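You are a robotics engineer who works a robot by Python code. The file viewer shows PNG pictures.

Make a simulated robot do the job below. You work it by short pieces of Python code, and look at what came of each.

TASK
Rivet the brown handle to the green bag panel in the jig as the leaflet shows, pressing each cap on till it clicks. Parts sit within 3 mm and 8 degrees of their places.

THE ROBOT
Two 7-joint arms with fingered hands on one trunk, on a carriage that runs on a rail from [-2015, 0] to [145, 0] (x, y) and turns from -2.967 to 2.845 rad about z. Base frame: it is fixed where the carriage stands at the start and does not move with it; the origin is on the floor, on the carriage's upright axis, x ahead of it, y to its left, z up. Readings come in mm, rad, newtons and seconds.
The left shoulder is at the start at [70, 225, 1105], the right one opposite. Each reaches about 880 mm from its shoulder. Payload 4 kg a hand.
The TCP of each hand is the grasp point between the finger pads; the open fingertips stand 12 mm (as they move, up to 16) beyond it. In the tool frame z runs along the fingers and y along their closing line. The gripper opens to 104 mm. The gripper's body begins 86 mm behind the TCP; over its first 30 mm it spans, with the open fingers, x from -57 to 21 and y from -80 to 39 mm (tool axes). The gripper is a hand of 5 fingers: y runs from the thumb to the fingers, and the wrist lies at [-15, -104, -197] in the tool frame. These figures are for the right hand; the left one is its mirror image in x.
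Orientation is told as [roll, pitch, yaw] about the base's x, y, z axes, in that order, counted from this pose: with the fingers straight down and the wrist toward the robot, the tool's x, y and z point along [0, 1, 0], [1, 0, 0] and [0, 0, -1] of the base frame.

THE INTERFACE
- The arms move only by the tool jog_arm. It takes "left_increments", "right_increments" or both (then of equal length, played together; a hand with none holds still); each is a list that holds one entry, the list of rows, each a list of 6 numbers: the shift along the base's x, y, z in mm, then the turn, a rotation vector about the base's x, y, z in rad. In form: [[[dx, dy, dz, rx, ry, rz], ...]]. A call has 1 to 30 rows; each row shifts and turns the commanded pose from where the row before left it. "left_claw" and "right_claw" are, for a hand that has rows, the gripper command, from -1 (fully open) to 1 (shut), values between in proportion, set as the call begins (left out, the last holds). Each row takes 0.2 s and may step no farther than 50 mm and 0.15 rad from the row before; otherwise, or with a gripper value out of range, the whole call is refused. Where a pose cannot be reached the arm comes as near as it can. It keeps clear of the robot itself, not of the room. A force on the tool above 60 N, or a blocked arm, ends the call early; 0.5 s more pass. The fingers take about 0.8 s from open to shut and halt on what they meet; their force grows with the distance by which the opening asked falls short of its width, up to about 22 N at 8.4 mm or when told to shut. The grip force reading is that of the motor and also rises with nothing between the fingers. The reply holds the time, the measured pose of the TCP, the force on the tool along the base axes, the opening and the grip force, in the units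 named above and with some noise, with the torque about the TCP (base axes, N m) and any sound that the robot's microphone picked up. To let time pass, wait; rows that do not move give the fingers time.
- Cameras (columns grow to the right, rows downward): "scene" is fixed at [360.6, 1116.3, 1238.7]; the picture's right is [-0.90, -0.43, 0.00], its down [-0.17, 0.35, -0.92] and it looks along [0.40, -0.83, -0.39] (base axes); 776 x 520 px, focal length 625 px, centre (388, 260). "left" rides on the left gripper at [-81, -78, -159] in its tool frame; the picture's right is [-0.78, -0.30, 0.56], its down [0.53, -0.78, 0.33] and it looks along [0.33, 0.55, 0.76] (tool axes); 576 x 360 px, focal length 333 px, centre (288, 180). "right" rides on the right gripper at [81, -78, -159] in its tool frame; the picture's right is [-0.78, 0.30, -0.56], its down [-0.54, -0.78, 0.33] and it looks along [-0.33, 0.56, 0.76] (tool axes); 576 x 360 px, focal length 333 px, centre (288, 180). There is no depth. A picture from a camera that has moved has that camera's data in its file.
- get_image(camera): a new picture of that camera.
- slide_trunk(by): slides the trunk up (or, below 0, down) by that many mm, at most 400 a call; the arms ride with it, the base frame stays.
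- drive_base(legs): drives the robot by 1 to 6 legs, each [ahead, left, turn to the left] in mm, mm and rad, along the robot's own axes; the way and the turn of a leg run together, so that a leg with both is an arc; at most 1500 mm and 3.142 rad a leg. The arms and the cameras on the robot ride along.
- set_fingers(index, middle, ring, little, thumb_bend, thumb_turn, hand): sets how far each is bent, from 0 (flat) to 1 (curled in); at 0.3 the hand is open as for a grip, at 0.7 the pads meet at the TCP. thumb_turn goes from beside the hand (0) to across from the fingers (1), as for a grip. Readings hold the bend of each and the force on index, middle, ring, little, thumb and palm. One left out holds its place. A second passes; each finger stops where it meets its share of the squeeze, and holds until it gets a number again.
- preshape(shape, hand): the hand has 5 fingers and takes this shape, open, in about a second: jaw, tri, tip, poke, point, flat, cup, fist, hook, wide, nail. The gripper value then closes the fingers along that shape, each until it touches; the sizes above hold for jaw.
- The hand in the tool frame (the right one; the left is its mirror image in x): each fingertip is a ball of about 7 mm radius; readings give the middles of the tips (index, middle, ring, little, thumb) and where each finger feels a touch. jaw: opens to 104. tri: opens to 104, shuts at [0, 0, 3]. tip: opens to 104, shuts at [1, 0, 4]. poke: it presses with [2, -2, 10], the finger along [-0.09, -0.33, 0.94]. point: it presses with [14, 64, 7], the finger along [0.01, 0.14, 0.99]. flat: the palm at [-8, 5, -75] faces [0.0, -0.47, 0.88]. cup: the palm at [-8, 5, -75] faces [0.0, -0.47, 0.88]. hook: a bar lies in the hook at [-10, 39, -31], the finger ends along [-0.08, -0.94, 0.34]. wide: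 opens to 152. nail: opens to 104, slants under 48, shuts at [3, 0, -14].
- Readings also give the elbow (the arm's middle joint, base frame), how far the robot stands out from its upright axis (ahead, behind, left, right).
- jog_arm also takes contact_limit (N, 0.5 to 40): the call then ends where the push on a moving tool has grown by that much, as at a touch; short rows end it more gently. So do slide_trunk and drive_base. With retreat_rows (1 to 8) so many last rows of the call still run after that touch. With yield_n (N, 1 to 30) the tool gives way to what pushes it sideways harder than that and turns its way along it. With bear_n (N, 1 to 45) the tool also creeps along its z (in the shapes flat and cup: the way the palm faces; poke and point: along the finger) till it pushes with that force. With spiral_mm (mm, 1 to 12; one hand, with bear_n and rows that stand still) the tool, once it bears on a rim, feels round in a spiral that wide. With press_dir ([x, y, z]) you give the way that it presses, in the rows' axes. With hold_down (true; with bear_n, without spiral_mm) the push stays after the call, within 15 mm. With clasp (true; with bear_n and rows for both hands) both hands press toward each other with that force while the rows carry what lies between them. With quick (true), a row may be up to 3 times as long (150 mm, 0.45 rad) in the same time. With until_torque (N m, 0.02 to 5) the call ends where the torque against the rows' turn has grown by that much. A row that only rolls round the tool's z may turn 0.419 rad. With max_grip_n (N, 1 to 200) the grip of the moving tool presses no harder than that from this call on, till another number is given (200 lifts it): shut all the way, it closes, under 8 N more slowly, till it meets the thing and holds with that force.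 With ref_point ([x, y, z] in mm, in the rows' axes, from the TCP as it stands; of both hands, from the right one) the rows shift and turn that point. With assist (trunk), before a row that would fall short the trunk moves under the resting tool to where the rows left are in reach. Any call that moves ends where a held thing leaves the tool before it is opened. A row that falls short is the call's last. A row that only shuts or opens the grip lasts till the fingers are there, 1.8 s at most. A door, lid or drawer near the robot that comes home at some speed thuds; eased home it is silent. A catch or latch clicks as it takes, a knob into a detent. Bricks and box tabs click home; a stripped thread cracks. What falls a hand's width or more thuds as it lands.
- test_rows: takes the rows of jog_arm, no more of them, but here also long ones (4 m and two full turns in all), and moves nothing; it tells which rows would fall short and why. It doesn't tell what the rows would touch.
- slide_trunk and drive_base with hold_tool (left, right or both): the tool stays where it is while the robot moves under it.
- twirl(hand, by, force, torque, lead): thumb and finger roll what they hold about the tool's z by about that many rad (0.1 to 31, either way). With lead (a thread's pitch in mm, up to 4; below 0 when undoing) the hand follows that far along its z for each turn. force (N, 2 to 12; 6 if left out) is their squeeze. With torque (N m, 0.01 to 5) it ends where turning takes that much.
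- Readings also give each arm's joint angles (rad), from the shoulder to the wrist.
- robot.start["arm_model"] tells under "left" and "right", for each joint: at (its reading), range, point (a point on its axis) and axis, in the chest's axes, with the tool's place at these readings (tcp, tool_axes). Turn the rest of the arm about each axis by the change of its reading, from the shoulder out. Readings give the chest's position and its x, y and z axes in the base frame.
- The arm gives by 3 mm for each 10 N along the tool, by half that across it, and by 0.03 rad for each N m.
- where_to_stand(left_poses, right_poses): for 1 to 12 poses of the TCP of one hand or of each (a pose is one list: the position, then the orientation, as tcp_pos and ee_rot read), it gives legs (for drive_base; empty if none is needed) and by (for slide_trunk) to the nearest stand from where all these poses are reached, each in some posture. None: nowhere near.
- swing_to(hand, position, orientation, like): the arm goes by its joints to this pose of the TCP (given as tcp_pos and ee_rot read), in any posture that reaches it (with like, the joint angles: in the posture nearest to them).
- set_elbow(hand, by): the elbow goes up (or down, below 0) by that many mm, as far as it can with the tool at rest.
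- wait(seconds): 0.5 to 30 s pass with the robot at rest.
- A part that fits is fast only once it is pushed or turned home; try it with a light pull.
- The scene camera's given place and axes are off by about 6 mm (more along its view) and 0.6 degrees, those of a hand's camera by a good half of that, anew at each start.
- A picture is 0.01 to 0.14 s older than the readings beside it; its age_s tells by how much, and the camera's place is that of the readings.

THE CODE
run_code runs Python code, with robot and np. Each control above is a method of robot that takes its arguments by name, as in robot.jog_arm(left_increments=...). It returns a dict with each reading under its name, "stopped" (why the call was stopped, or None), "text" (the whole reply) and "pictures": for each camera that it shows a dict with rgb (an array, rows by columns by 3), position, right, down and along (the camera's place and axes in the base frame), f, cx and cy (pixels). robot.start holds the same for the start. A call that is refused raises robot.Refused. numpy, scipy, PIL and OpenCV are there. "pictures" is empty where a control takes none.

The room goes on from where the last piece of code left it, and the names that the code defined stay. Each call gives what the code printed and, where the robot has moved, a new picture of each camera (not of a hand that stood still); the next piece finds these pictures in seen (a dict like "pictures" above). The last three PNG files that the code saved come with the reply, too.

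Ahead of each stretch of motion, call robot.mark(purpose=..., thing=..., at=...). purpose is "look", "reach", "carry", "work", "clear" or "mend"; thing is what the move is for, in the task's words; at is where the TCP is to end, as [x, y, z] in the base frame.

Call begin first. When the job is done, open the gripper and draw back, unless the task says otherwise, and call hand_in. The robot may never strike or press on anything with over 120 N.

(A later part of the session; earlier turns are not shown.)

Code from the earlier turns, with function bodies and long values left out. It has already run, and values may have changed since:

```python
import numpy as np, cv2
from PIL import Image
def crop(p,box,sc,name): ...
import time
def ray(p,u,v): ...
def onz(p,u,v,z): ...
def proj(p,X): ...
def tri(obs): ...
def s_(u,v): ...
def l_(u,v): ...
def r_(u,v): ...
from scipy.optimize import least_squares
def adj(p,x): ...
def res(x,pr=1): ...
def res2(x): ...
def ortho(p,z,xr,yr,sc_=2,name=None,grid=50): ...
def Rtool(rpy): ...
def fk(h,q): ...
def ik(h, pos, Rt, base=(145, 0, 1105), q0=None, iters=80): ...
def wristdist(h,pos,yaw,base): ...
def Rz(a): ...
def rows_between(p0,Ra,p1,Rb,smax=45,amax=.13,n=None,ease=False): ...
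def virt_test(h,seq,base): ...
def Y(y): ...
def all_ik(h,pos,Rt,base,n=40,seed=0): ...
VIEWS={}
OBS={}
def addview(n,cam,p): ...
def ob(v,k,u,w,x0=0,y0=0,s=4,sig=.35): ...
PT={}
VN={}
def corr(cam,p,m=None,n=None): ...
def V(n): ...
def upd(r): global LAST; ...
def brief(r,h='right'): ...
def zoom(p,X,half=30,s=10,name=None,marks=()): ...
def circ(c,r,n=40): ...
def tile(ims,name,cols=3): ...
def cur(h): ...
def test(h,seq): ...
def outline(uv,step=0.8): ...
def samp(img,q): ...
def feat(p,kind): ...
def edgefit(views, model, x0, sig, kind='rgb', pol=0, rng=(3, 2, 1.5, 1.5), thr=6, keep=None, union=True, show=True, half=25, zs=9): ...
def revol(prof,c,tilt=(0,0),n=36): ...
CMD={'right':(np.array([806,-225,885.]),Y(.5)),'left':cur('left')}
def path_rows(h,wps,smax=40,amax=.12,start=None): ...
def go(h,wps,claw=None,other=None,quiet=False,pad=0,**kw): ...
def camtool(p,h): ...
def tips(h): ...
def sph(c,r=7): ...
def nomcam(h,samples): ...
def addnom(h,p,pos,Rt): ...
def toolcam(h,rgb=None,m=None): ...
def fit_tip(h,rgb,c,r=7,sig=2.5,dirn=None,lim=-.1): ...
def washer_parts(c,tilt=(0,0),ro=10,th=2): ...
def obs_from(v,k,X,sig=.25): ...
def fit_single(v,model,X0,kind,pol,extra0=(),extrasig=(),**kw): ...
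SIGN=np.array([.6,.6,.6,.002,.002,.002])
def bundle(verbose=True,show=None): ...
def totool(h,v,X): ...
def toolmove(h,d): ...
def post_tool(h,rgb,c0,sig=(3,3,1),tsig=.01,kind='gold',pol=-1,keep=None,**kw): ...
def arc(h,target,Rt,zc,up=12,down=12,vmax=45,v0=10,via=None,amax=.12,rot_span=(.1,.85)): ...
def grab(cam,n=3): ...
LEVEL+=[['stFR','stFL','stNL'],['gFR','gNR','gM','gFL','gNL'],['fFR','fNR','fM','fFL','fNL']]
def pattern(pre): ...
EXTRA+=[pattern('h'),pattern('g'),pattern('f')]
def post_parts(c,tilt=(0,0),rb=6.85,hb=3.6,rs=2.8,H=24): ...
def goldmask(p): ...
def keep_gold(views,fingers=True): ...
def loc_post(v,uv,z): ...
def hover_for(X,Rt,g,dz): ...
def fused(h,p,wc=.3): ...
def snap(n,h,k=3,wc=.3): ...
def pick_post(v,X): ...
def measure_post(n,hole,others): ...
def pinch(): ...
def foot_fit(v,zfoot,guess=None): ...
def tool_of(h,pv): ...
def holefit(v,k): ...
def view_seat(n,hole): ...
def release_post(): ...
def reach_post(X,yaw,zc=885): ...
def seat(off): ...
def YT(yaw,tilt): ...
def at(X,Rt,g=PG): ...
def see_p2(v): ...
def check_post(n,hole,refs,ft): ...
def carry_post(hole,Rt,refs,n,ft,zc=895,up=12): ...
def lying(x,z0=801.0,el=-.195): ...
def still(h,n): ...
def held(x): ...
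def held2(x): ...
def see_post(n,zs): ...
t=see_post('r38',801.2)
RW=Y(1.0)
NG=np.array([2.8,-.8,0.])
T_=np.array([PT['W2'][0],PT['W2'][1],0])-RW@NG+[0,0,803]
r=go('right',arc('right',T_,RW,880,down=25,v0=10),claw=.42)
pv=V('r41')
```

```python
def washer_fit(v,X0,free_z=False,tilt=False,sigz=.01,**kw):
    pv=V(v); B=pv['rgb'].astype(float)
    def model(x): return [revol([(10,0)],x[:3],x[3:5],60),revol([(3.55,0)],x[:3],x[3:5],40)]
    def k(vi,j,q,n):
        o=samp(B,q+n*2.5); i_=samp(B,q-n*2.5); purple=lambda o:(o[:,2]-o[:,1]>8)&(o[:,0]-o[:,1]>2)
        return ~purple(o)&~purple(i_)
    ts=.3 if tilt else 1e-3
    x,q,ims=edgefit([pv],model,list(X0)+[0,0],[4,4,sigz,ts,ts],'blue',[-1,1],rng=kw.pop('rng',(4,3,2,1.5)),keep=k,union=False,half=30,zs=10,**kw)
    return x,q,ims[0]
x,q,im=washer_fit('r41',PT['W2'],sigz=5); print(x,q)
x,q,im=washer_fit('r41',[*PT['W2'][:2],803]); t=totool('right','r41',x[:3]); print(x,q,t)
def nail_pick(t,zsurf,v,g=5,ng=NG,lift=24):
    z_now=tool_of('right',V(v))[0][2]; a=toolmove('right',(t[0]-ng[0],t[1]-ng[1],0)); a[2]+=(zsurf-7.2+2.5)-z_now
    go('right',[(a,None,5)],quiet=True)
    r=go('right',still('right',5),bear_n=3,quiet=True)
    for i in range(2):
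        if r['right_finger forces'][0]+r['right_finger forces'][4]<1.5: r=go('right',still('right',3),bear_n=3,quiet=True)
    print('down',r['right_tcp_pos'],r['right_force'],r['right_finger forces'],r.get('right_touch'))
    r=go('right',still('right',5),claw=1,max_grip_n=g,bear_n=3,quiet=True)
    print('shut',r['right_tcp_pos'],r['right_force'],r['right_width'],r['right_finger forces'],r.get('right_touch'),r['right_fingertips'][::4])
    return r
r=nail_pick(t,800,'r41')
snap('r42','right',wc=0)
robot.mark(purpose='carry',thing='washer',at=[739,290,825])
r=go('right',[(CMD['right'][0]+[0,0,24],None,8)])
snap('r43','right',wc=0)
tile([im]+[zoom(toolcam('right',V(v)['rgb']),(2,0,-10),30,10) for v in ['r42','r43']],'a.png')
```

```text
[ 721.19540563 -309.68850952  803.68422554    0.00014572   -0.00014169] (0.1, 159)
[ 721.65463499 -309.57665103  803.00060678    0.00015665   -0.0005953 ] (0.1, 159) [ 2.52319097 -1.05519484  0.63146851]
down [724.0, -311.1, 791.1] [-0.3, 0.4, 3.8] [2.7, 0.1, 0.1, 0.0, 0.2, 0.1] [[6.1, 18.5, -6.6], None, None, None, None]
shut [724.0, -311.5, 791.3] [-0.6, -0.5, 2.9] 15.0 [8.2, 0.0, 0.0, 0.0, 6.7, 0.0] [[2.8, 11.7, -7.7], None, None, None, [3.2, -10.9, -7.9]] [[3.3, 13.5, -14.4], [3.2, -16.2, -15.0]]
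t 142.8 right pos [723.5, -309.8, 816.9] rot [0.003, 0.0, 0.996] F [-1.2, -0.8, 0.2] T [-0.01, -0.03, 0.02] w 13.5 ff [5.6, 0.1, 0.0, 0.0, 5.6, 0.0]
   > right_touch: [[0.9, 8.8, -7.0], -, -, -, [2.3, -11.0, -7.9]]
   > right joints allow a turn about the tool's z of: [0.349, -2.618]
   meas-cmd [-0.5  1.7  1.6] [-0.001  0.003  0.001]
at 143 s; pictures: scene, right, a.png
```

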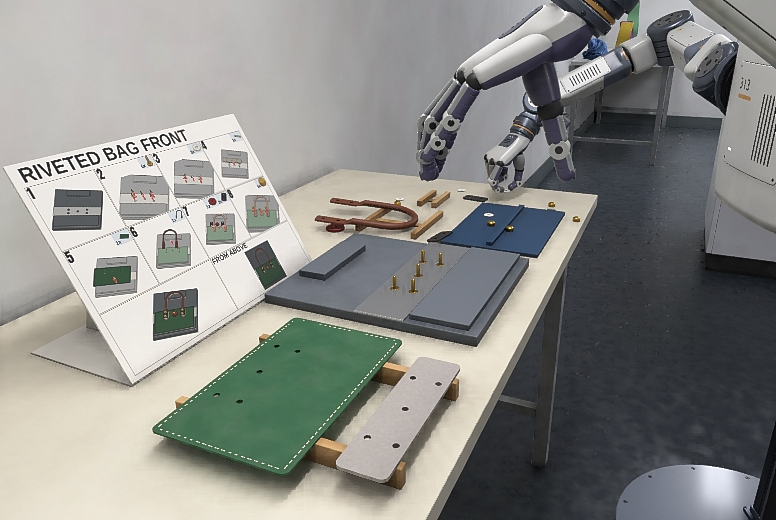

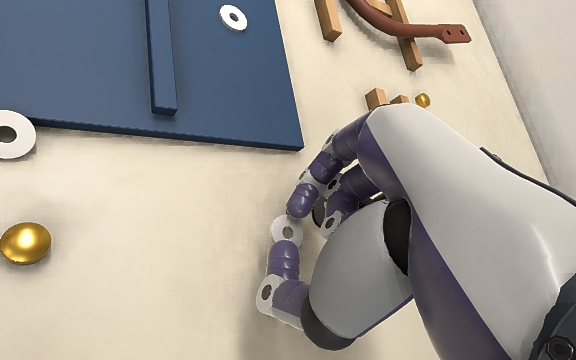

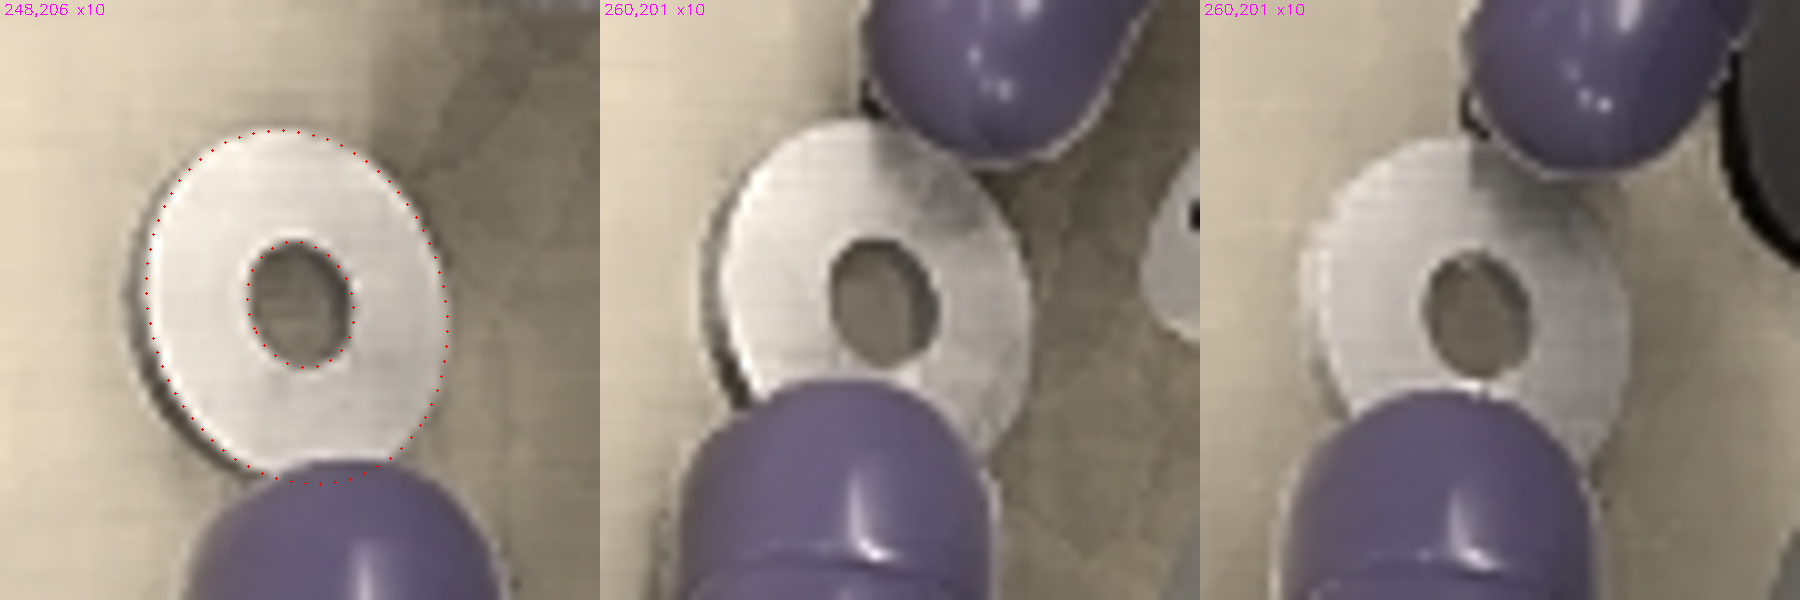

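```python
def held_washer(v,z0=-9.5,free=1.0):
    tc=toolcam('right',V(v)['rgb']); B=tc['rgb'].astype(float)
    def model(x): return [revol([(3.55,0)],x[:3],x[3:5],40),revol([(10,0)],x[:3],x[3:5],60)]
    def k(vi,j,q,n):
        o=samp(B,q+n*2.5); i_=samp(B,q-n*2.5); purple=lambda o:(o[:,2]-o[:,1]>8)&(o[:,0]-o[:,1]>2)
        return ~purple(o)&~purple(i_)&((j==0)|(n@np.array([1,-.3])>.2))
    x,q,ims=edgefit([tc],model,[2.5,-1.2,z0,0,0],[3,3,free,.06,.06],'blue',[1,0],rng=(4,3,2,1.5),keep=k,union=False,half=30,zs=10)
    return x,q,ims[0]
for v in ['r42','r43']: x,q,im=held_washer(v); print(x.round(2),q)
wt=x[:3].copy()
POST={k:np.array([*PT[k][:2],818.5]) for k in ['hFL','hNL','hM','hFR','hNR']}
def carry_washer(k,yaw,wt,zc=875,via=None):
    Rt=Y(yaw); T_=POST[k]+[0,0,24+8.5]-Rt@wt
    robot.mark(purpose='carry',thing='washer',at=[float(a) for a in (T_-[0,0,18]).round()])
    return go('right',arc('right',T_,Rt,zc,up=12,down=20,v0=7,vmax=42,via=via))
def postfit(v,k,parts=(0,1),rng=(4,3,2,1.5)):
    pv=V(v); kg=keep_gold([pv]); 
    x,q,ims=edgefit([pv],lambda x:[revol([(6.6,3.6)],[x[0],x[1],818.5]),post_parts([x[0],x[1],818.5])[1]],POST[k][:2],[3,3],'gold',-1,rng=rng,keep=lambda vi,j,q,n:kg(vi,j,q,n)&(j in parts),half=25,zs=8)
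    return x-POST[k][:2],q,ims[0]
r=carry_washer('hFL',.75,wt)
snap('r44','right',wc=.1); addview('s44','scene',grab('scene',4)); o=[]
x,q,im=held_washer('r44'); print(x.round(2),q); o.append(im)
for k in ['hFL','hNL','hM']:
    d,q,im=postfit('r44',k); print(k,d.round(2),q); o.append(im)
pos,Rt=tool_of('right',V('r44')); Wc=pos+Rt@x[:3]; print(Wc,POST['hFL']-Wc)
o.append(zoom(V('s44'),Wc-[0,0,10],25,12,marks=[circ(Wc,10,24),outline(proj(V('s44'),post_parts(POST['hFL'])[1]),1)[0]]))
tile(o,'a.png')
```

```text
[ 2.89 -0.5  -9.82 -0.01 -0.01] (0.09, 92)
[ 2.51 -1.01 -9.17 -0.   -0.01] (0.11, 88)
t 147.4 right pos [741.2, 290.7, 840.9] rot [0.002, 0.004, 0.753] F [-0.8, -0.1, -0.3] T [-0.01, -0.01, -0.01] w 13.2 ff [2.9, 0.0, 0.1, 0.0, 2.9, 0.1]
   > right_touch: [[1.8, 9.7, -7.6], -, -, -, [1.8, -11.3, -6.5]]
   > right joints allow a turn about the tool's z of: [1.396, -1.396]
   meas-cmd [-0.3  1.5 -0.9] [-0.001  0.004  0.003]
[ 3.5  -1.4  -9.65  0.02  0.01] (0.1, 88)
hFL [-1.16  1.17] (0.16, 49)
hNL [-0.53  0.3 ] (0.36, 87)
hM [0.18 2.27] (0.47, 60)
[737.55874223 292.1724441  850.56068104] [  1.49433841  -1.87118179 -32.06068104]
at 147 s; pictures: scene, right, a.png
```

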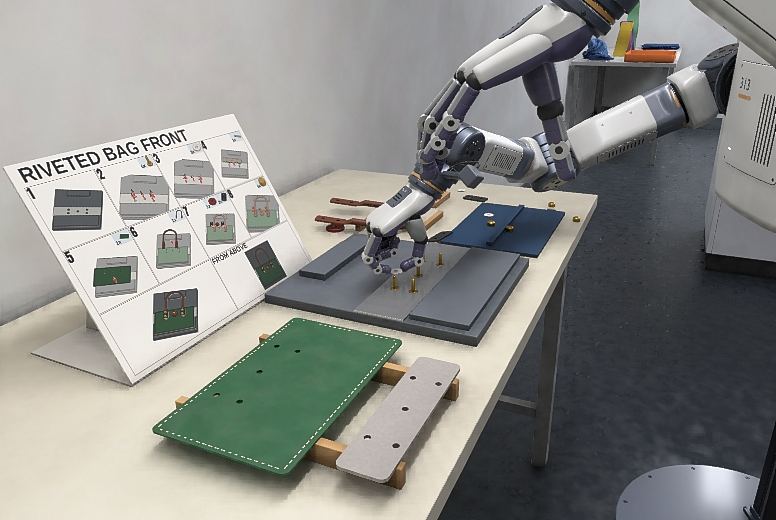

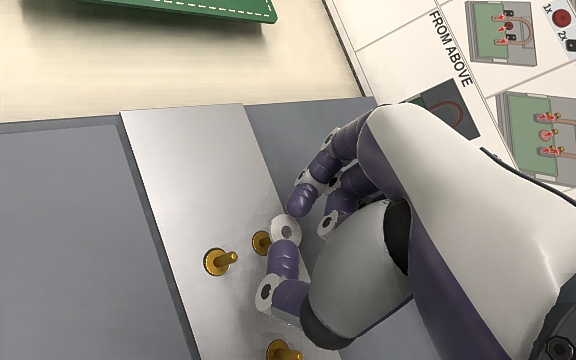

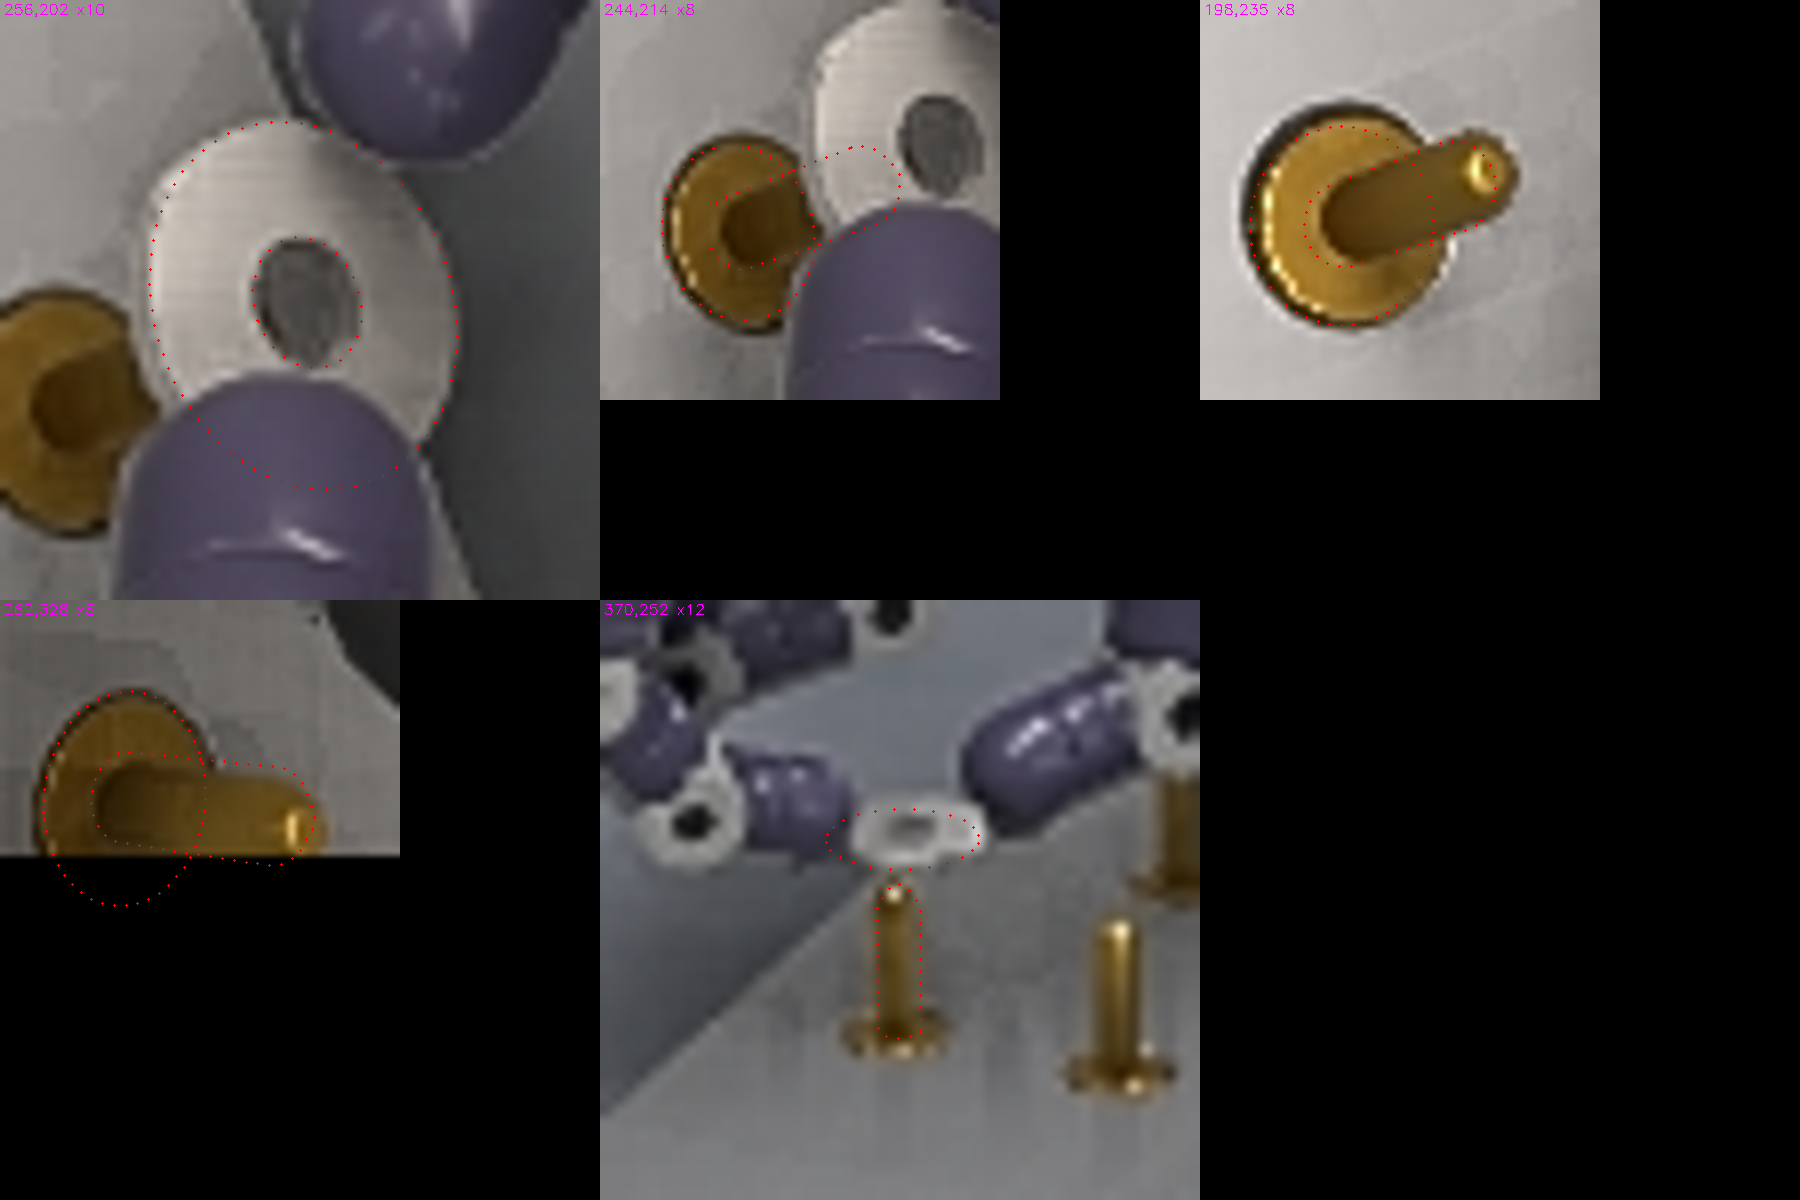

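```python
def tip_parts(c): return [revol([(2.8,-14),(2.8,-2.6),(1.2,0)],c)]
def tipfit(v,X0,rng=(4,3,2,1.5),minlen=12):
    pv=V(v); B=pv['rgb'].astype(float); G=goldmask(pv)[...,None]; X0=np.array(X0,float)
    ax=proj(pv,X0)-proj(pv,X0-[0,0,10]); ax/=np.linalg.norm(ax)
    def k(vi,j,q,n):
        o=samp(B,q+n*2.5); go_=samp(G,q+n*2.5)[:,0]; gi=samp(G,q-n*1.5)[:,0]
        return (n@ax>-.25)&(go_<.16)&(gi>.18)&~((o[:,2]-o[:,1]>8)&(o[:,0]-o[:,1]>2))
    x,q,ims=edgefit([pv],lambda x:tip_parts([x[0],x[1],X0[2]]),X0[:2],[3,3],'blue',1,rng=rng,keep=k,half=16,zs=6,thr=5)
    return np.array([x[0],x[1],X0[2]]),q,ims[0]
KS=['FL','NL','M','FR','NR']
for k in KS: PT['t'+k]=np.array([*PT['h'+k][:2],843.3])
o=[]
todo={'r18':['FL','NL'],'r19':['FL','NL'],'r34':['FL','NL','M'],'r35':['FL','NL','M'],'r36':['FL','NL','M'],'r39':['FL','NL','M'],'r40':['FL','NL','M'],'r44':['NL'],'r27':['M'],'r31':['M'],'s41':KS}
for v,ks in todo.items():
    for k in ks:
        X,q,im=tipfit(v,PT['t'+k],rng=(4,3,2,1.5) if v[0]=='r' else (1.5,1.5,1)); o.append(im)
        print(v,k,(X-PT['t'+k]).round(2),q,end=' | ')
        if q[1]>=8: obs_from(v,'t'+k,X,.25 if v[0]=='r' else .3)
    print()
for v,ks in {'r18':['hM','hFR','hNR'],'r19':['hFR'],'r34':['hFR','hNR'],'r35':['hNR'],'r36':['hNR'],'r39':['hNR']}.items():
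    for k in ks:
        X,e,q,im=holefit(v,k)
        if q[1]>45: obs_from(v,k,X,.25)
tile(o,'a.png',8)
```

```text
r18 FL [-0.06 -0.32  0.  ] (0.11, 41) | r18 NL [ 0.54 -0.78  0.  ] (0.09, 39) | 
r19 FL [ 0.42 -0.31  0.  ] (0.2, 48) | r19 NL [ 0.97 -0.73  0.  ] (0.11, 44) | 
r34 FL [0.81 0.18 0.  ] (0.11, 46) | r34 NL [ 1.43 -0.21  0.  ] (0.18, 47) | r34 M [0.71 0.77 0.  ] (0.11, 38) | 
r35 FL [ 0.52 -0.48  0.  ] (0.1, 52) | r35 NL [ 1.13 -0.9   0.  ] (0.17, 53) | r35 M [0.59 0.07 0.  ] (0.19, 45) | 
r36 FL [0.35 0.1  0.  ] (0.19, 53) | r36 NL [ 0.72 -0.34  0.  ] (0.22, 56) | r36 M [0.25 0.33 0.  ] (0.12, 46) | 
r39 FL [-0.77 -1.31  0.  ] (0.1, 43) | r39 NL [-0.08 -1.72  0.  ] (0.11, 45) | r39 M [-0.7  -0.51  0.  ] (0.09, 43) | 
r40 FL [ 0.53 -1.81  0.  ] (0.11, 48) | r40 NL [ 1.06 -2.3   0.  ] (0.12, 49) | r40 M [ 0.46 -1.21  0.  ] (0.09, 48) | 
r44 NL [0.73 0.3  0.  ] (0.11, 36) | 
r27 M [-4.13 -0.09  0.  ] (0.1, 51) | 
r31 M [-0.87  0.15  0.  ] (0.19, 50) | 
s41 FL [ 1.58 -2.1   0.  ] (0.2, 20) | s41 NL [ 1.81 -2.66  0.  ] (0.22, 20) | s41 M [ 1.45 -1.91  0.  ] (0.1, 19) | s41 FR [-0.4   1.62  0.  ] (0.27, 21) | s41 NR [ 1.17 -3.41  0.  ] (0.11, 19) |
at 147 s; pictures: a.png
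```

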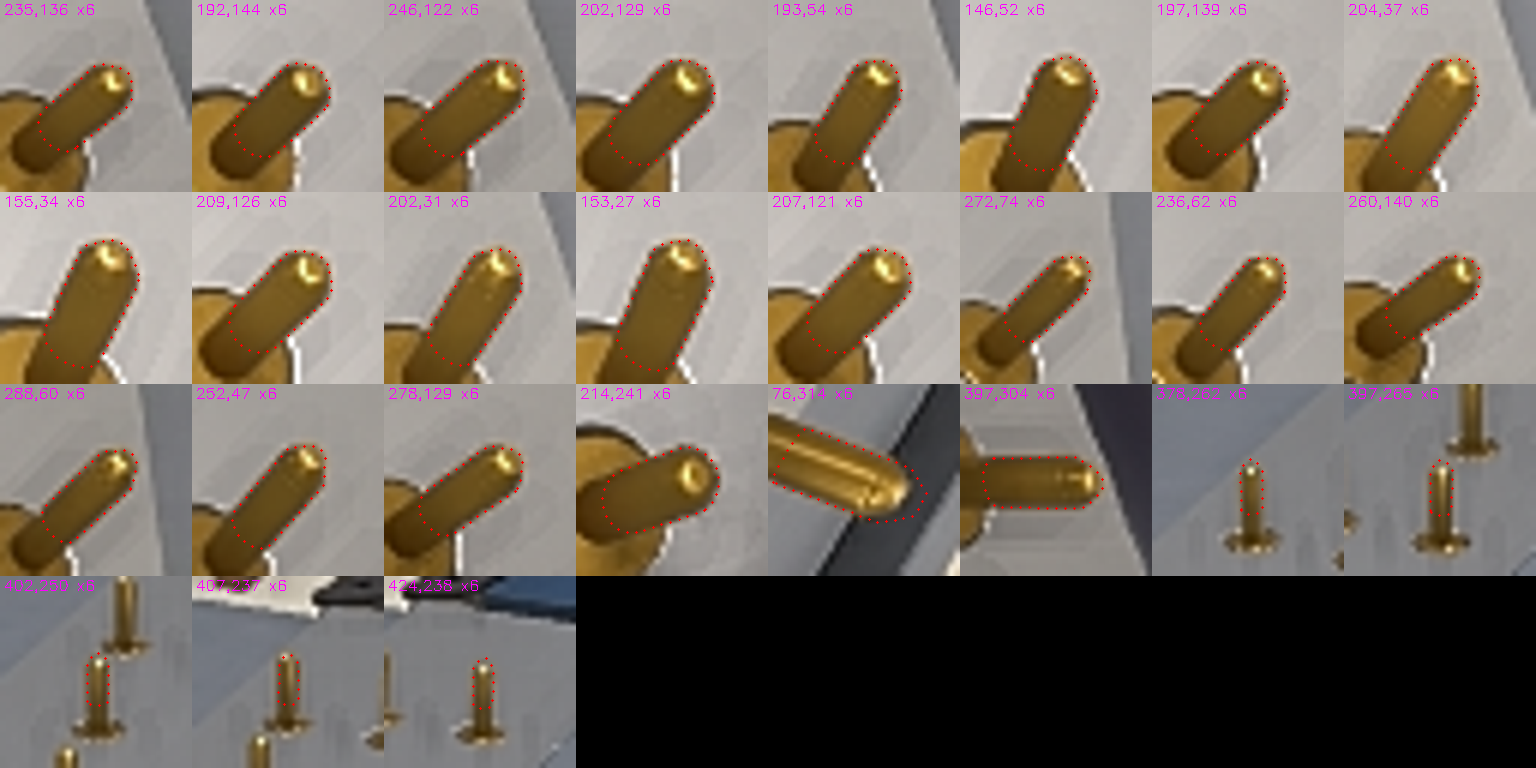

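```python
OBS.pop(('r27','tM'))
for k in KS: u=OBS[('s41','t'+k)]; OBS[('s41','t'+k)]=(u[0],u[1],.45)
LEVEL.append(['t'+k for k in KS])
EXTRA.append(lambda D:np.concatenate([(D['t'+k][:2]-D['h'+k][:2])/.45 for k in KS]))
x_,q,im=washer_fit('r41',[*PT['W2'][:2],803]); obs_from('r41','W2',x_[:3],.2)
x_,q,im=washer_fit('r41',PT['W1']); obs_from('r41','W1',x_[:3],.3); print(q)
EXTRA[0]=lambda D:np.array([(D['W2'][2]-802.8)/.4,(D['P4'][2]-800.6)/.6])
t0=time.time(); bundle(show=['hM','tFL','tNL','tM','tFR','tNR','W1','W2','W3','W4','P4','gM','fM','mNL','sNL']); print(time.time()-t0)
def localize(v,sig=None):
    cam,p=VIEWS[v]; ob_=[(PT[k],o) for (vv,k),o in OBS.items() if vv==v]
    def f(n): 
        q=corr(cam,p,None,n); return np.concatenate([(proj(q,X)-o[:2])/o[2] for X,o in ob_]+[n/(SIGN*.8 if sig is None else sig)])
    s=least_squares(f,np.zeros(6),x_scale=SIGN,loss='soft_l1',f_scale=2); VN[v]=s.x; return s.x,s.fun[:-6]
x,q,im=held_washer('r44'); pos,Rt=tool_of('right',V('r44')); Wc=pos+Rt@x[:3]; print(x[:3],Wc,PT['tFL']-Wc,VN['r44'])
sv=V('s44'); tile([zoom(sv,Wc-[0,0,10],20,20,marks=[circ(Wc,10,24),circ(Wc,3.5,10),outline(proj(sv,tip_parts(PT['tFL'])[0]),1)[0]]),zoom(V('r44'),Wc-[0,0,15],40,10,marks=[outline(proj(V('r44'),m),1.5)[0] for m in post_parts(PT['tFL']-[0,0,24])])],'a.png')
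```

```text
(0.11, 85)
scene [-1.3678 -1.6646  4.8664  0.012   0.0067  0.0181] sd [1.5334 1.599  1.6598 0.0012 0.0012 0.0015]
left [-0.13    1.8887 -1.6459 -0.0027 -0.0037 -0.0022] sd [1.1031 1.1528 0.9929 0.0023 0.0023 0.0017]
right [ 1.1596  2.8597  3.1623 -0.002   0.0033 -0.003 ] sd [0.6513 0.6234 0.8292 0.0017 0.002  0.0013]
  resid l0 bNR [-0.92  0.71]
hM [723.3 230.4 822. ]; tFL [739.5 290.1 843.4]; tNL [708.  289.7 843.4]; tM [723.5 230.5 843.5]; tFR [739.2 170.5 843.3]; tNR [707.2 170.3 843.5]; W1 [ 716.4 -156.1  811.9]; W2 [ 721.8 -309.6  802.8]; W3 [ 843.9 -348.   802.8]; W4 [ 956.8 -218.2  802.8]; P4 [ 804.7 -226.5  800.8]; gM [783.6 590.7 829.3]; fM [591.6 590.6 830.9]; mNL [569.4  29.5 806.9]; sNL [588.7 374.6 827.1]
5.740489959716797
[ 3.29311939 -1.31233973 -9.79005514] [737.78500332 291.29620927 850.73396437] [ 1.71522203 -1.18024322 -7.29288631] [ 0.01721548 -0.59629407  0.02196445 -0.00093635 -0.00004843 -0.00046243]
at 147 s; pictures: a.png
```

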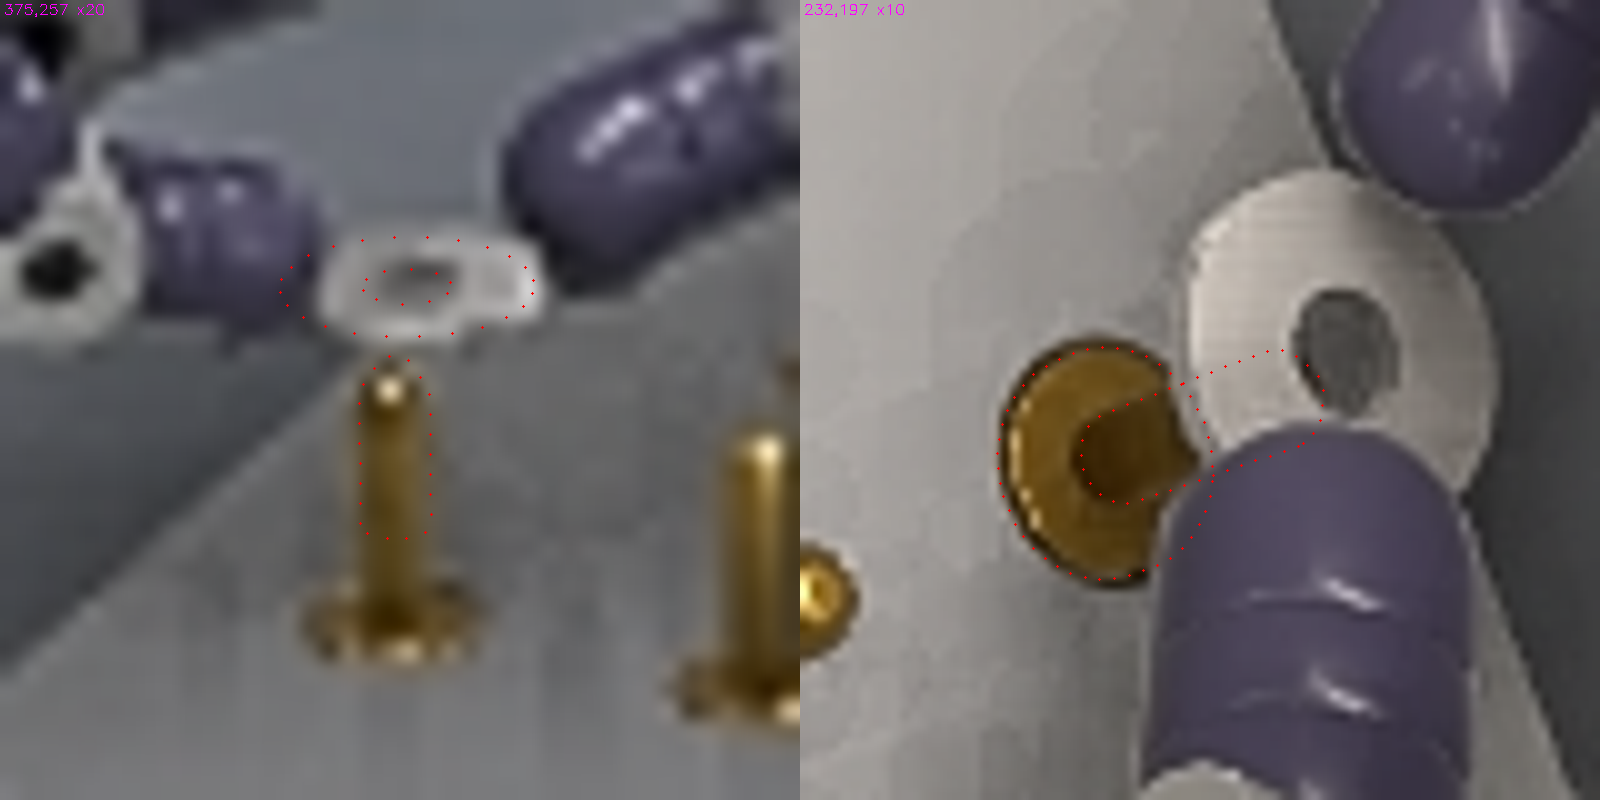

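```python
def thread(off,depth=11,lim=2):
    p0=CMD['right'][0]; a=p0+[off[0],off[1],-1.5]; 
    return go('right',[(a,None,2),(p0+[off[0],off[1],off[2]-3],None,2),(p0+[off[0],off[1],off[2]-depth],None,3)],contact_limit=lim)
r=thread([2.4,-1.1,-7.3])
snap('r45','right',wc=0); addview('s45','scene',grab('scene',3))
tile([zoom(V('r45'),PT['tFL']-[0,0,10],35,10),zoom(V('s45'),PT['tFL']-[0,0,8],25,14)],'a.png')
```

```text
t 149.8 right pos [743.5, 287.8, 824.2] rot [0.002, 0.002, 0.753] F [0.6, 0.0, -0.1] T [0.0, 0.0, 0.01] w 13.2 ff [2.9, 0.0, 0.0, 0.0, 2.8, 0.0]
   > right_touch: [[1.9, 8.6, -6.5], -, -, -, [3.0, -11.3, -7.6]]
   > right joints allow a turn about the tool's z of: [1.396, -1.396]
   meas-cmd [-0.4 -0.3  0.7] [0.    0.003 0.003]
at 150 s; pictures: scene, right, a.png
```

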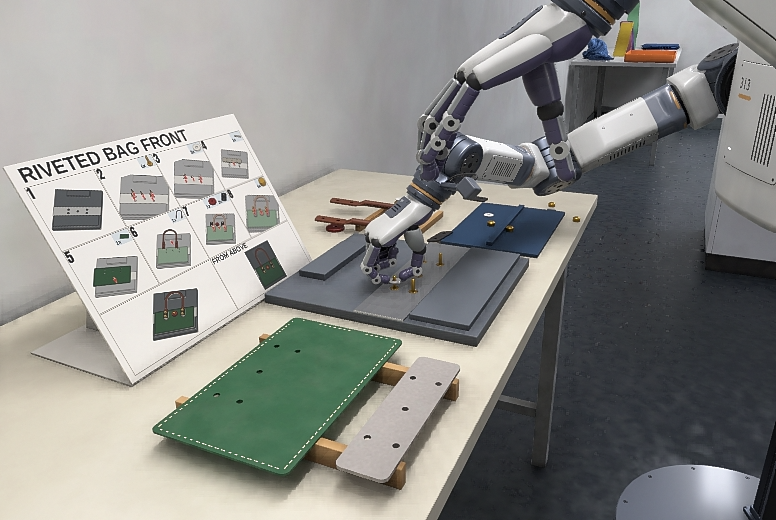

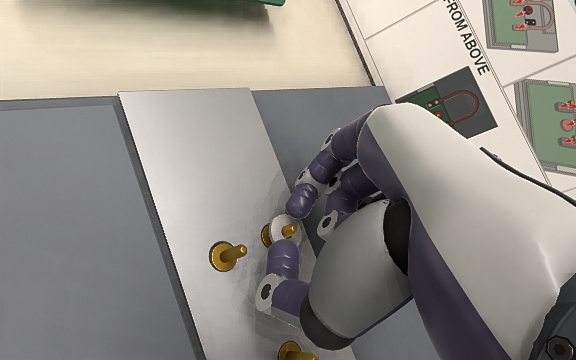

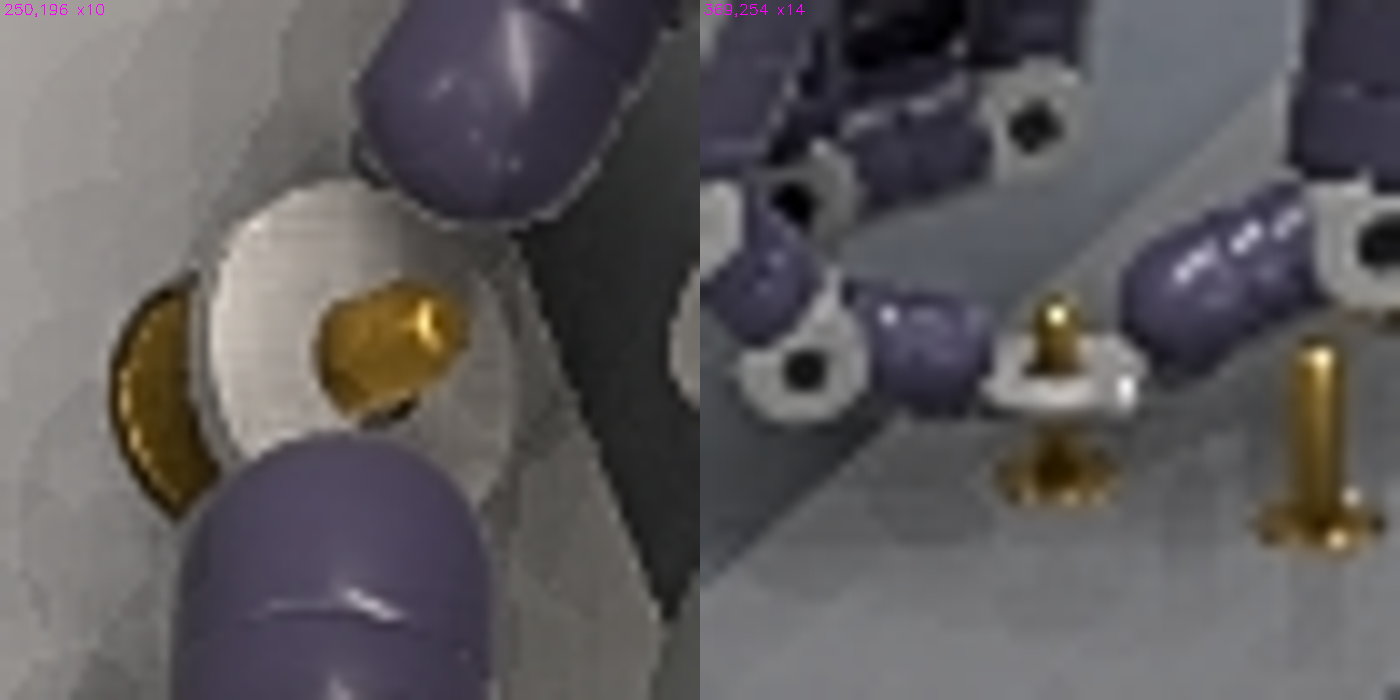

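```python
def release_nail(thing,c=.42):
    robot.mark(purpose='clear',thing=thing,at=[float(a) for a in (CMD['right'][0]+[0,0,30]).round()])
    r=go('right',still('right',2),claw=c,quiet=True); print('open',r['right_width'],r['right_finger forces'])
def reach_nail(X,zsurf,yaw,thing,zc=872,h=10,claw=None,via=None,ng=NG,R_=None):
    Rt=Y(yaw) if R_ is None else R_; T_=np.array([X[0],X[1],zsurf-7.2+h])-Rt@ng
    robot.mark(purpose='reach',thing=thing,at=[float(a) for a in (T_-[0,0,h]).round()])
    rr=arc('right',T_,Rt,zc,up=20,down=22,v0=9,via=via)
    t=robot.test_rows(right_increments=[[[float(a) for a in r] for r in rr[0]]+[[0,0,-h-2,0,0,0]]])['text'].split('\n')[0]
    if 'every row' not in t: print(t); return None
    return go('right',rr,claw=claw)
def look_washer(n,k,ztop):
    snap('r'+n,'right'); x,q,im=washer_fit('r'+n,[*PT[k][:2],ztop]); t=totool('right','r'+n,x[:3]); print(k,x[:3].round(2),q,'tool',t.round(2)); return t,q,im
release_nail('washer')
r=reach_nail(PT['W3'],800,.45,'washer')
t,q,im=look_washer('46','W3',802.8); addview('s46','scene',grab('scene',4))
tile([im,zoom(V('s46'),PT['hM']+[0,20,8],37,8)],'a.png')
```

```text
open 30.8 [0.0, 0.0, 0.0, 0.1, 0.0, 0.0]
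t 155.8 right pos [845.5, -349.4, 803.0] rot [0.001, 0.003, 0.45] F [1.0, -0.1, -0.3] T [0.0, 0.01, 0.01] w 30.9 ff [0.1, 0.1, 0.0, 0.0, 0.0, 0.0]
   > right joints allow a turn about the tool's z of: [3.142, -1.396]
   meas-cmd [-0.3  0.7  0.2] [-0.     0.003 -0.   ]
W3 [ 844.12 -346.9   802.8 ] (0.1, 166) tool [ 2.61  0.32 -0.12]
at 156 s; pictures: scene, right, a.png
```

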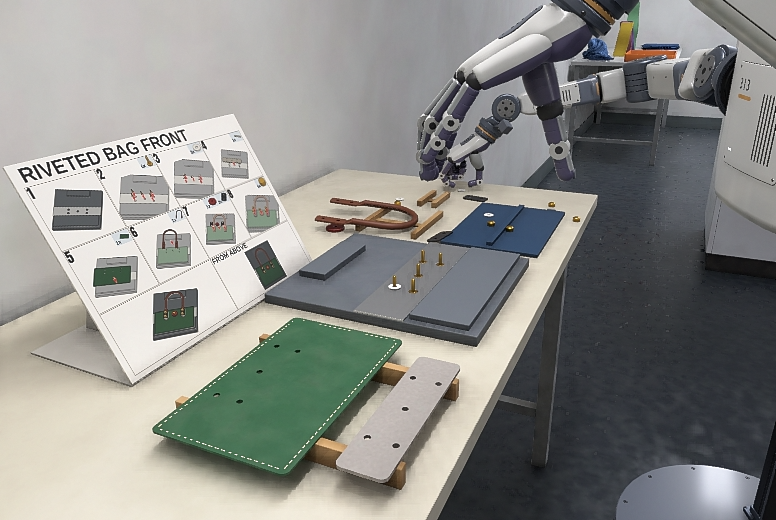

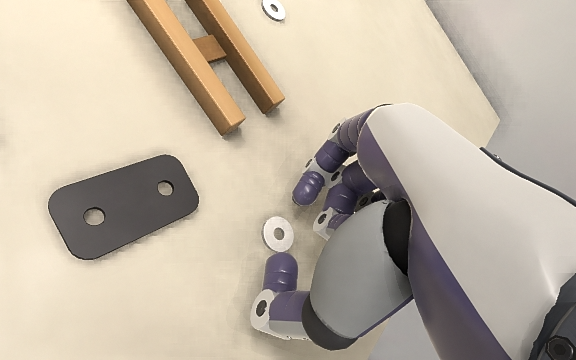

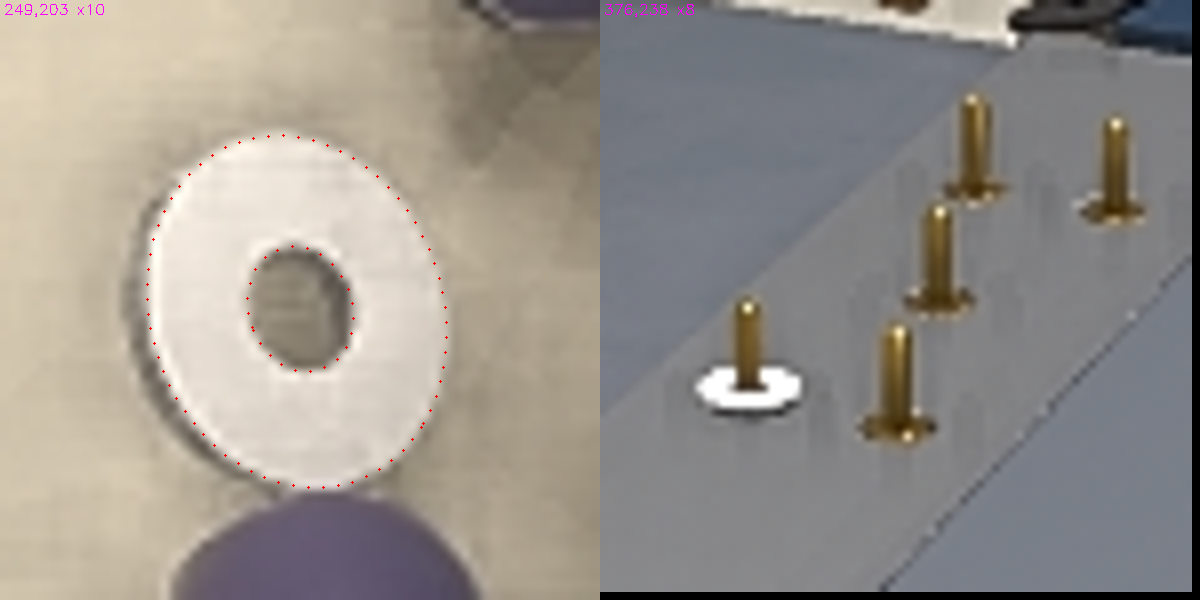

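```python
def loc_by_tips(v,ks,o=None):
    pv=V(v)
    for k in ks:
        uv=proj(pv,PT['t'+k])
        if not(8<uv[0]<568 and 8<uv[1]<352): continue
        X,q,im=tipfit(v,PT['t'+k]); d=X-PT['t'+k]; print('  tip',k,d[:2].round(2),q,end='')
        if q[1]>=25 and np.linalg.norm(d)<3.5: obs_from(v,'t'+k,X,.25)
        if o is not None: o.append(im)
    print(); 
    if any(vv==v for vv,k in OBS): localize(v)
def check_washer(n,k,refs):
    v='r'+n; snap(v,'right',wc=.1); addview('s'+n,'scene',grab('scene',4)); o=[]
    loc_by_tips(v,refs)
    x,q,im=held_washer(v,-9.8,.6); pos,Rt=tool_of('right',V(v)); Wc=pos+Rt@x[:3]; off=PT['t'+k]-Wc
    print('washer in tool',x.round(2),q,'off',off.round(2),'arm err',(pos-CMD['right'][0]).round(1))
    sv=V('s'+n); tile([zoom(sv,Wc-[0,0,10],20,16,marks=[circ(Wc,10,24),circ(Wc,3.5,10),outline(proj(sv,tip_parts(PT['t'+k])[0]),1)[0]]),zoom(V(v),Wc-[0,0,15],40,8,marks=[circ(Wc,10),circ(Wc,3.55,20)]+[outline(proj(V(v),m),1.5)[0] for m in post_parts(PT['t'+k]-[0,0,24])])],'a.png')
    return off,pos-CMD['right'][0]
def holding(r,f=1.5): return min(r['right_finger forces'][0],r['right_finger forces'][4])>f
def carry_washer(k,yaw,wt=np.array([3,-1.1,-9.8]),zc=875,via=None):
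    Rt=Y(yaw); T_=PT['t'+k]+[0,0,8]-Rt@wt
    robot.mark(purpose='carry',thing='washer',at=[float(a) for a in (T_-[0,0,18]).round()])
    return go('right',arc('right',T_,Rt,zc,up=20,down=20,v0=6,vmax=42,via=via))
r=nail_pick(t,800,'r46')
if holding(r):
    r=carry_washer('NL',.9)
    if not r['stopped']: off,err=check_washer('47','NL',['FL','M'])
```

```text
down [846.5, -349.1, 792.4] [0.1, 2.2, 3.6] [2.6, 0.0, 0.0, 0.0, 0.4, 0.0] [[6.4, 18.2, -6.6], None, None, None, [1.5, -23.2, -6.4]]
shut [846.5, -349.2, 793.6] [-0.2, -0.2, 3.3] 13.6 [8.0, 0.0, 0.0, 0.0, 7.0, 0.0] [[3.9, 8.9, -8.0], None, None, None, [2.2, -11.1, -8.1]] [[3.2, 13.6, -12.7], [3.6, -16.0, -14.8]]
t 164.5 right pos [710.3, 287.7, 838.6] rot [0.002, 0.002, 0.901] F [1.3, 0.4, 0.6] T [-0.02, 0.01, 0.0] w 12.6 ff [3.5, 0.1, 0.0, 0.0, 3.4, 0.0]
   > right_touch: [[2.4, 8.6, -6.5], -, -, -, [1.7, -11.2, -7.7]]
   > right joints allow a turn about the tool's z of: [1.571, -1.571]
   meas-cmd [-0.8 -1.  -3. ] [-0.     0.003  0.001]
  tip FL [ 0.08 -0.53] (0.11, 23)  tip M [0. 0.] (None, 0)
washer in tool [ 2.53 -1.19 -9.25  0.01  0.02] (0.1, 79) off [ 0.46  1.01 -4.68] arm err [-0.8 -0.6 -2.8]
at 164 s; pictures: scene, right, a.png
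```

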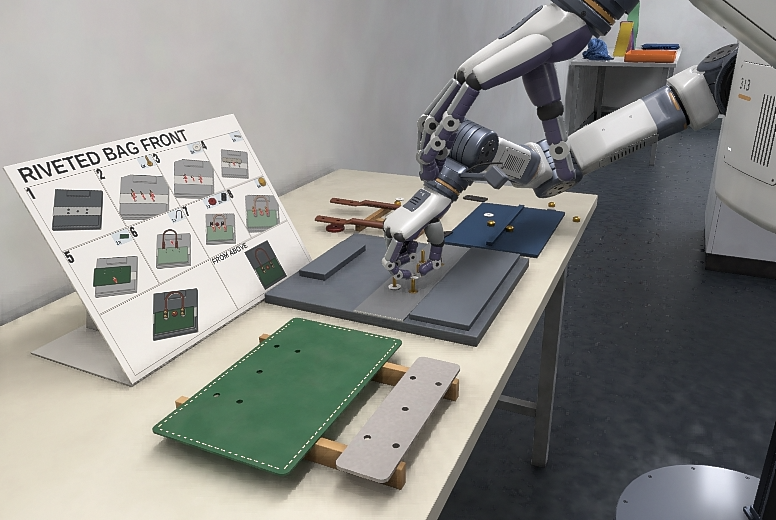

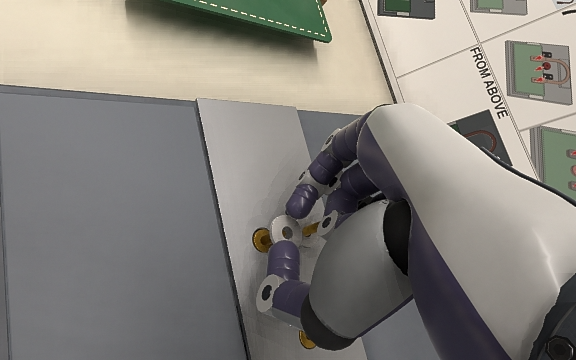

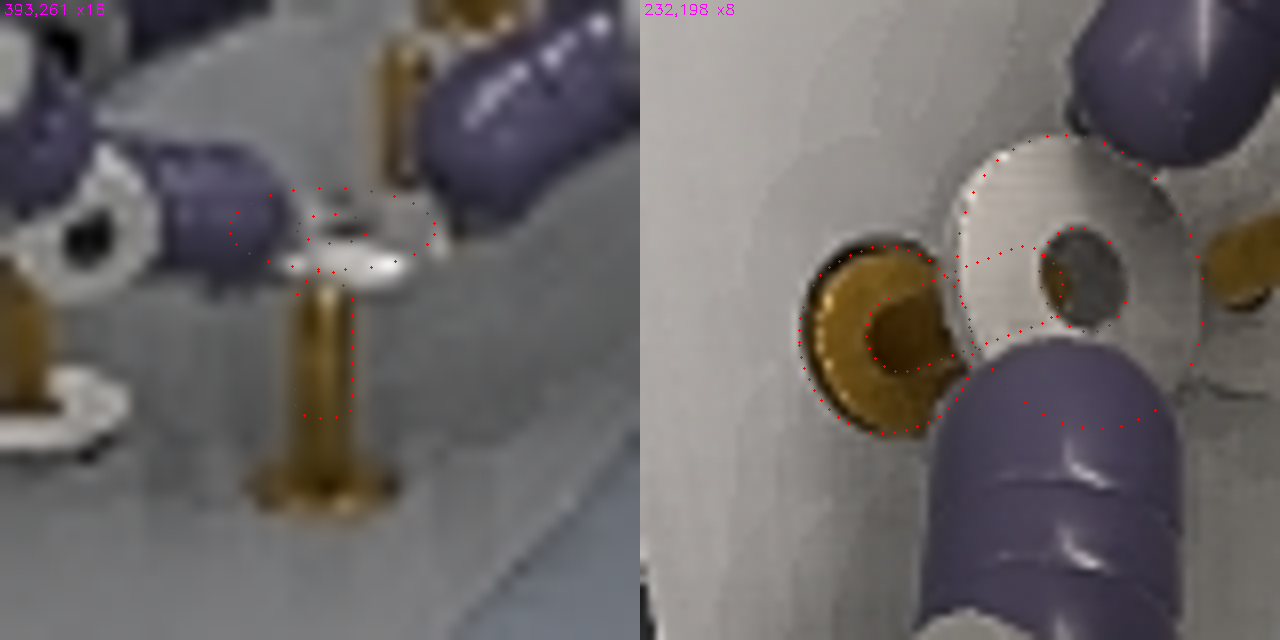

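```python
def thread(off,err,depth=11,lim=2):
    p0=CMD['right'][0]; o=np.array([off[0]+.5*err[0],off[1]+.5*err[1],0]); z=off[2]+err[2]
    return go('right',[(p0+o+[0,0,min(0,err[2])-.5],None,2.5),(p0+o+[0,0,z-3],None,2),(p0+o+[0,0,z-depth],None,3)],contact_limit=lim)
def threaded(n,k,r):
    snap('r'+n,'right',wc=0); pv=V('r'+n); g=goldmask(pv); uv=proj(pv,PT['t'+k]-[0,0,2]); val=g[int(uv[1])-1:int(uv[1])+2,int(uv[0])-1:int(uv[0])+2].mean()
    Image.fromarray(zoom(pv,PT['t'+k]-[0,0,10],35,8)).save('t.png'); print('gold at tip',round(val,2)); return (not r['stopped']) and val>.25
r=thread(off+[.7,.1,0],err)
if threaded('48','NL',r):
    release_nail('washer')
    r=reach_nail(PT['W4'],800,.1,'washer')
    if r: t,q,im=look_washer('49','W4',802.8); addview('s49','scene',grab('scene',4)); tile([im,zoom(V('s49'),PT['hM']+[0,20,8],37,8)],'a.png')
```

```text
t 166.8 right pos [711.9, 289.5, 820.1] rot [0.002, 0.002, 0.901] F [0.9, -0.1, 1.0] T [0.01, 0.01, 0.01] w 12.6 ff [3.7, 0.1, 0.1, 0.0, 3.4, 0.0]
   > right_touch: [[1.8, 9.9, -7.0], -, -, -, [1.7, -10.1, -6.5]]
   > right joints allow a turn about the tool's z of: [1.571, -1.396]
   meas-cmd [ 0.1  0.  -3. ] [-0.     0.003  0.001]
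gold at tip 0.45
open 30.6 [0.1, 0.0, 0.0, 0.1, 0.0, 0.0]
t 172.3 right pos [956.4, -221.6, 801.0] rot [0.007, 0.002, 0.102] F [-0.7, 0.7, -0.2] T [-0.02, 0.02, 0.02] w 30.7 ff [0.1, 0.0, 0.0, 0.1, 0.0, 0.0]
   > right joints allow a turn about the tool's z of: [1.571, -1.047]
   meas-cmd [-1.5 -0.7 -1.8] [0.007 0.003 0.002]
W4 [ 956.92 -218.07  802.8 ] (0.1, 175) tool [ 3.44  1.33 -1.82]
at 172 s; pictures: scene, right, t.png, a.png
```

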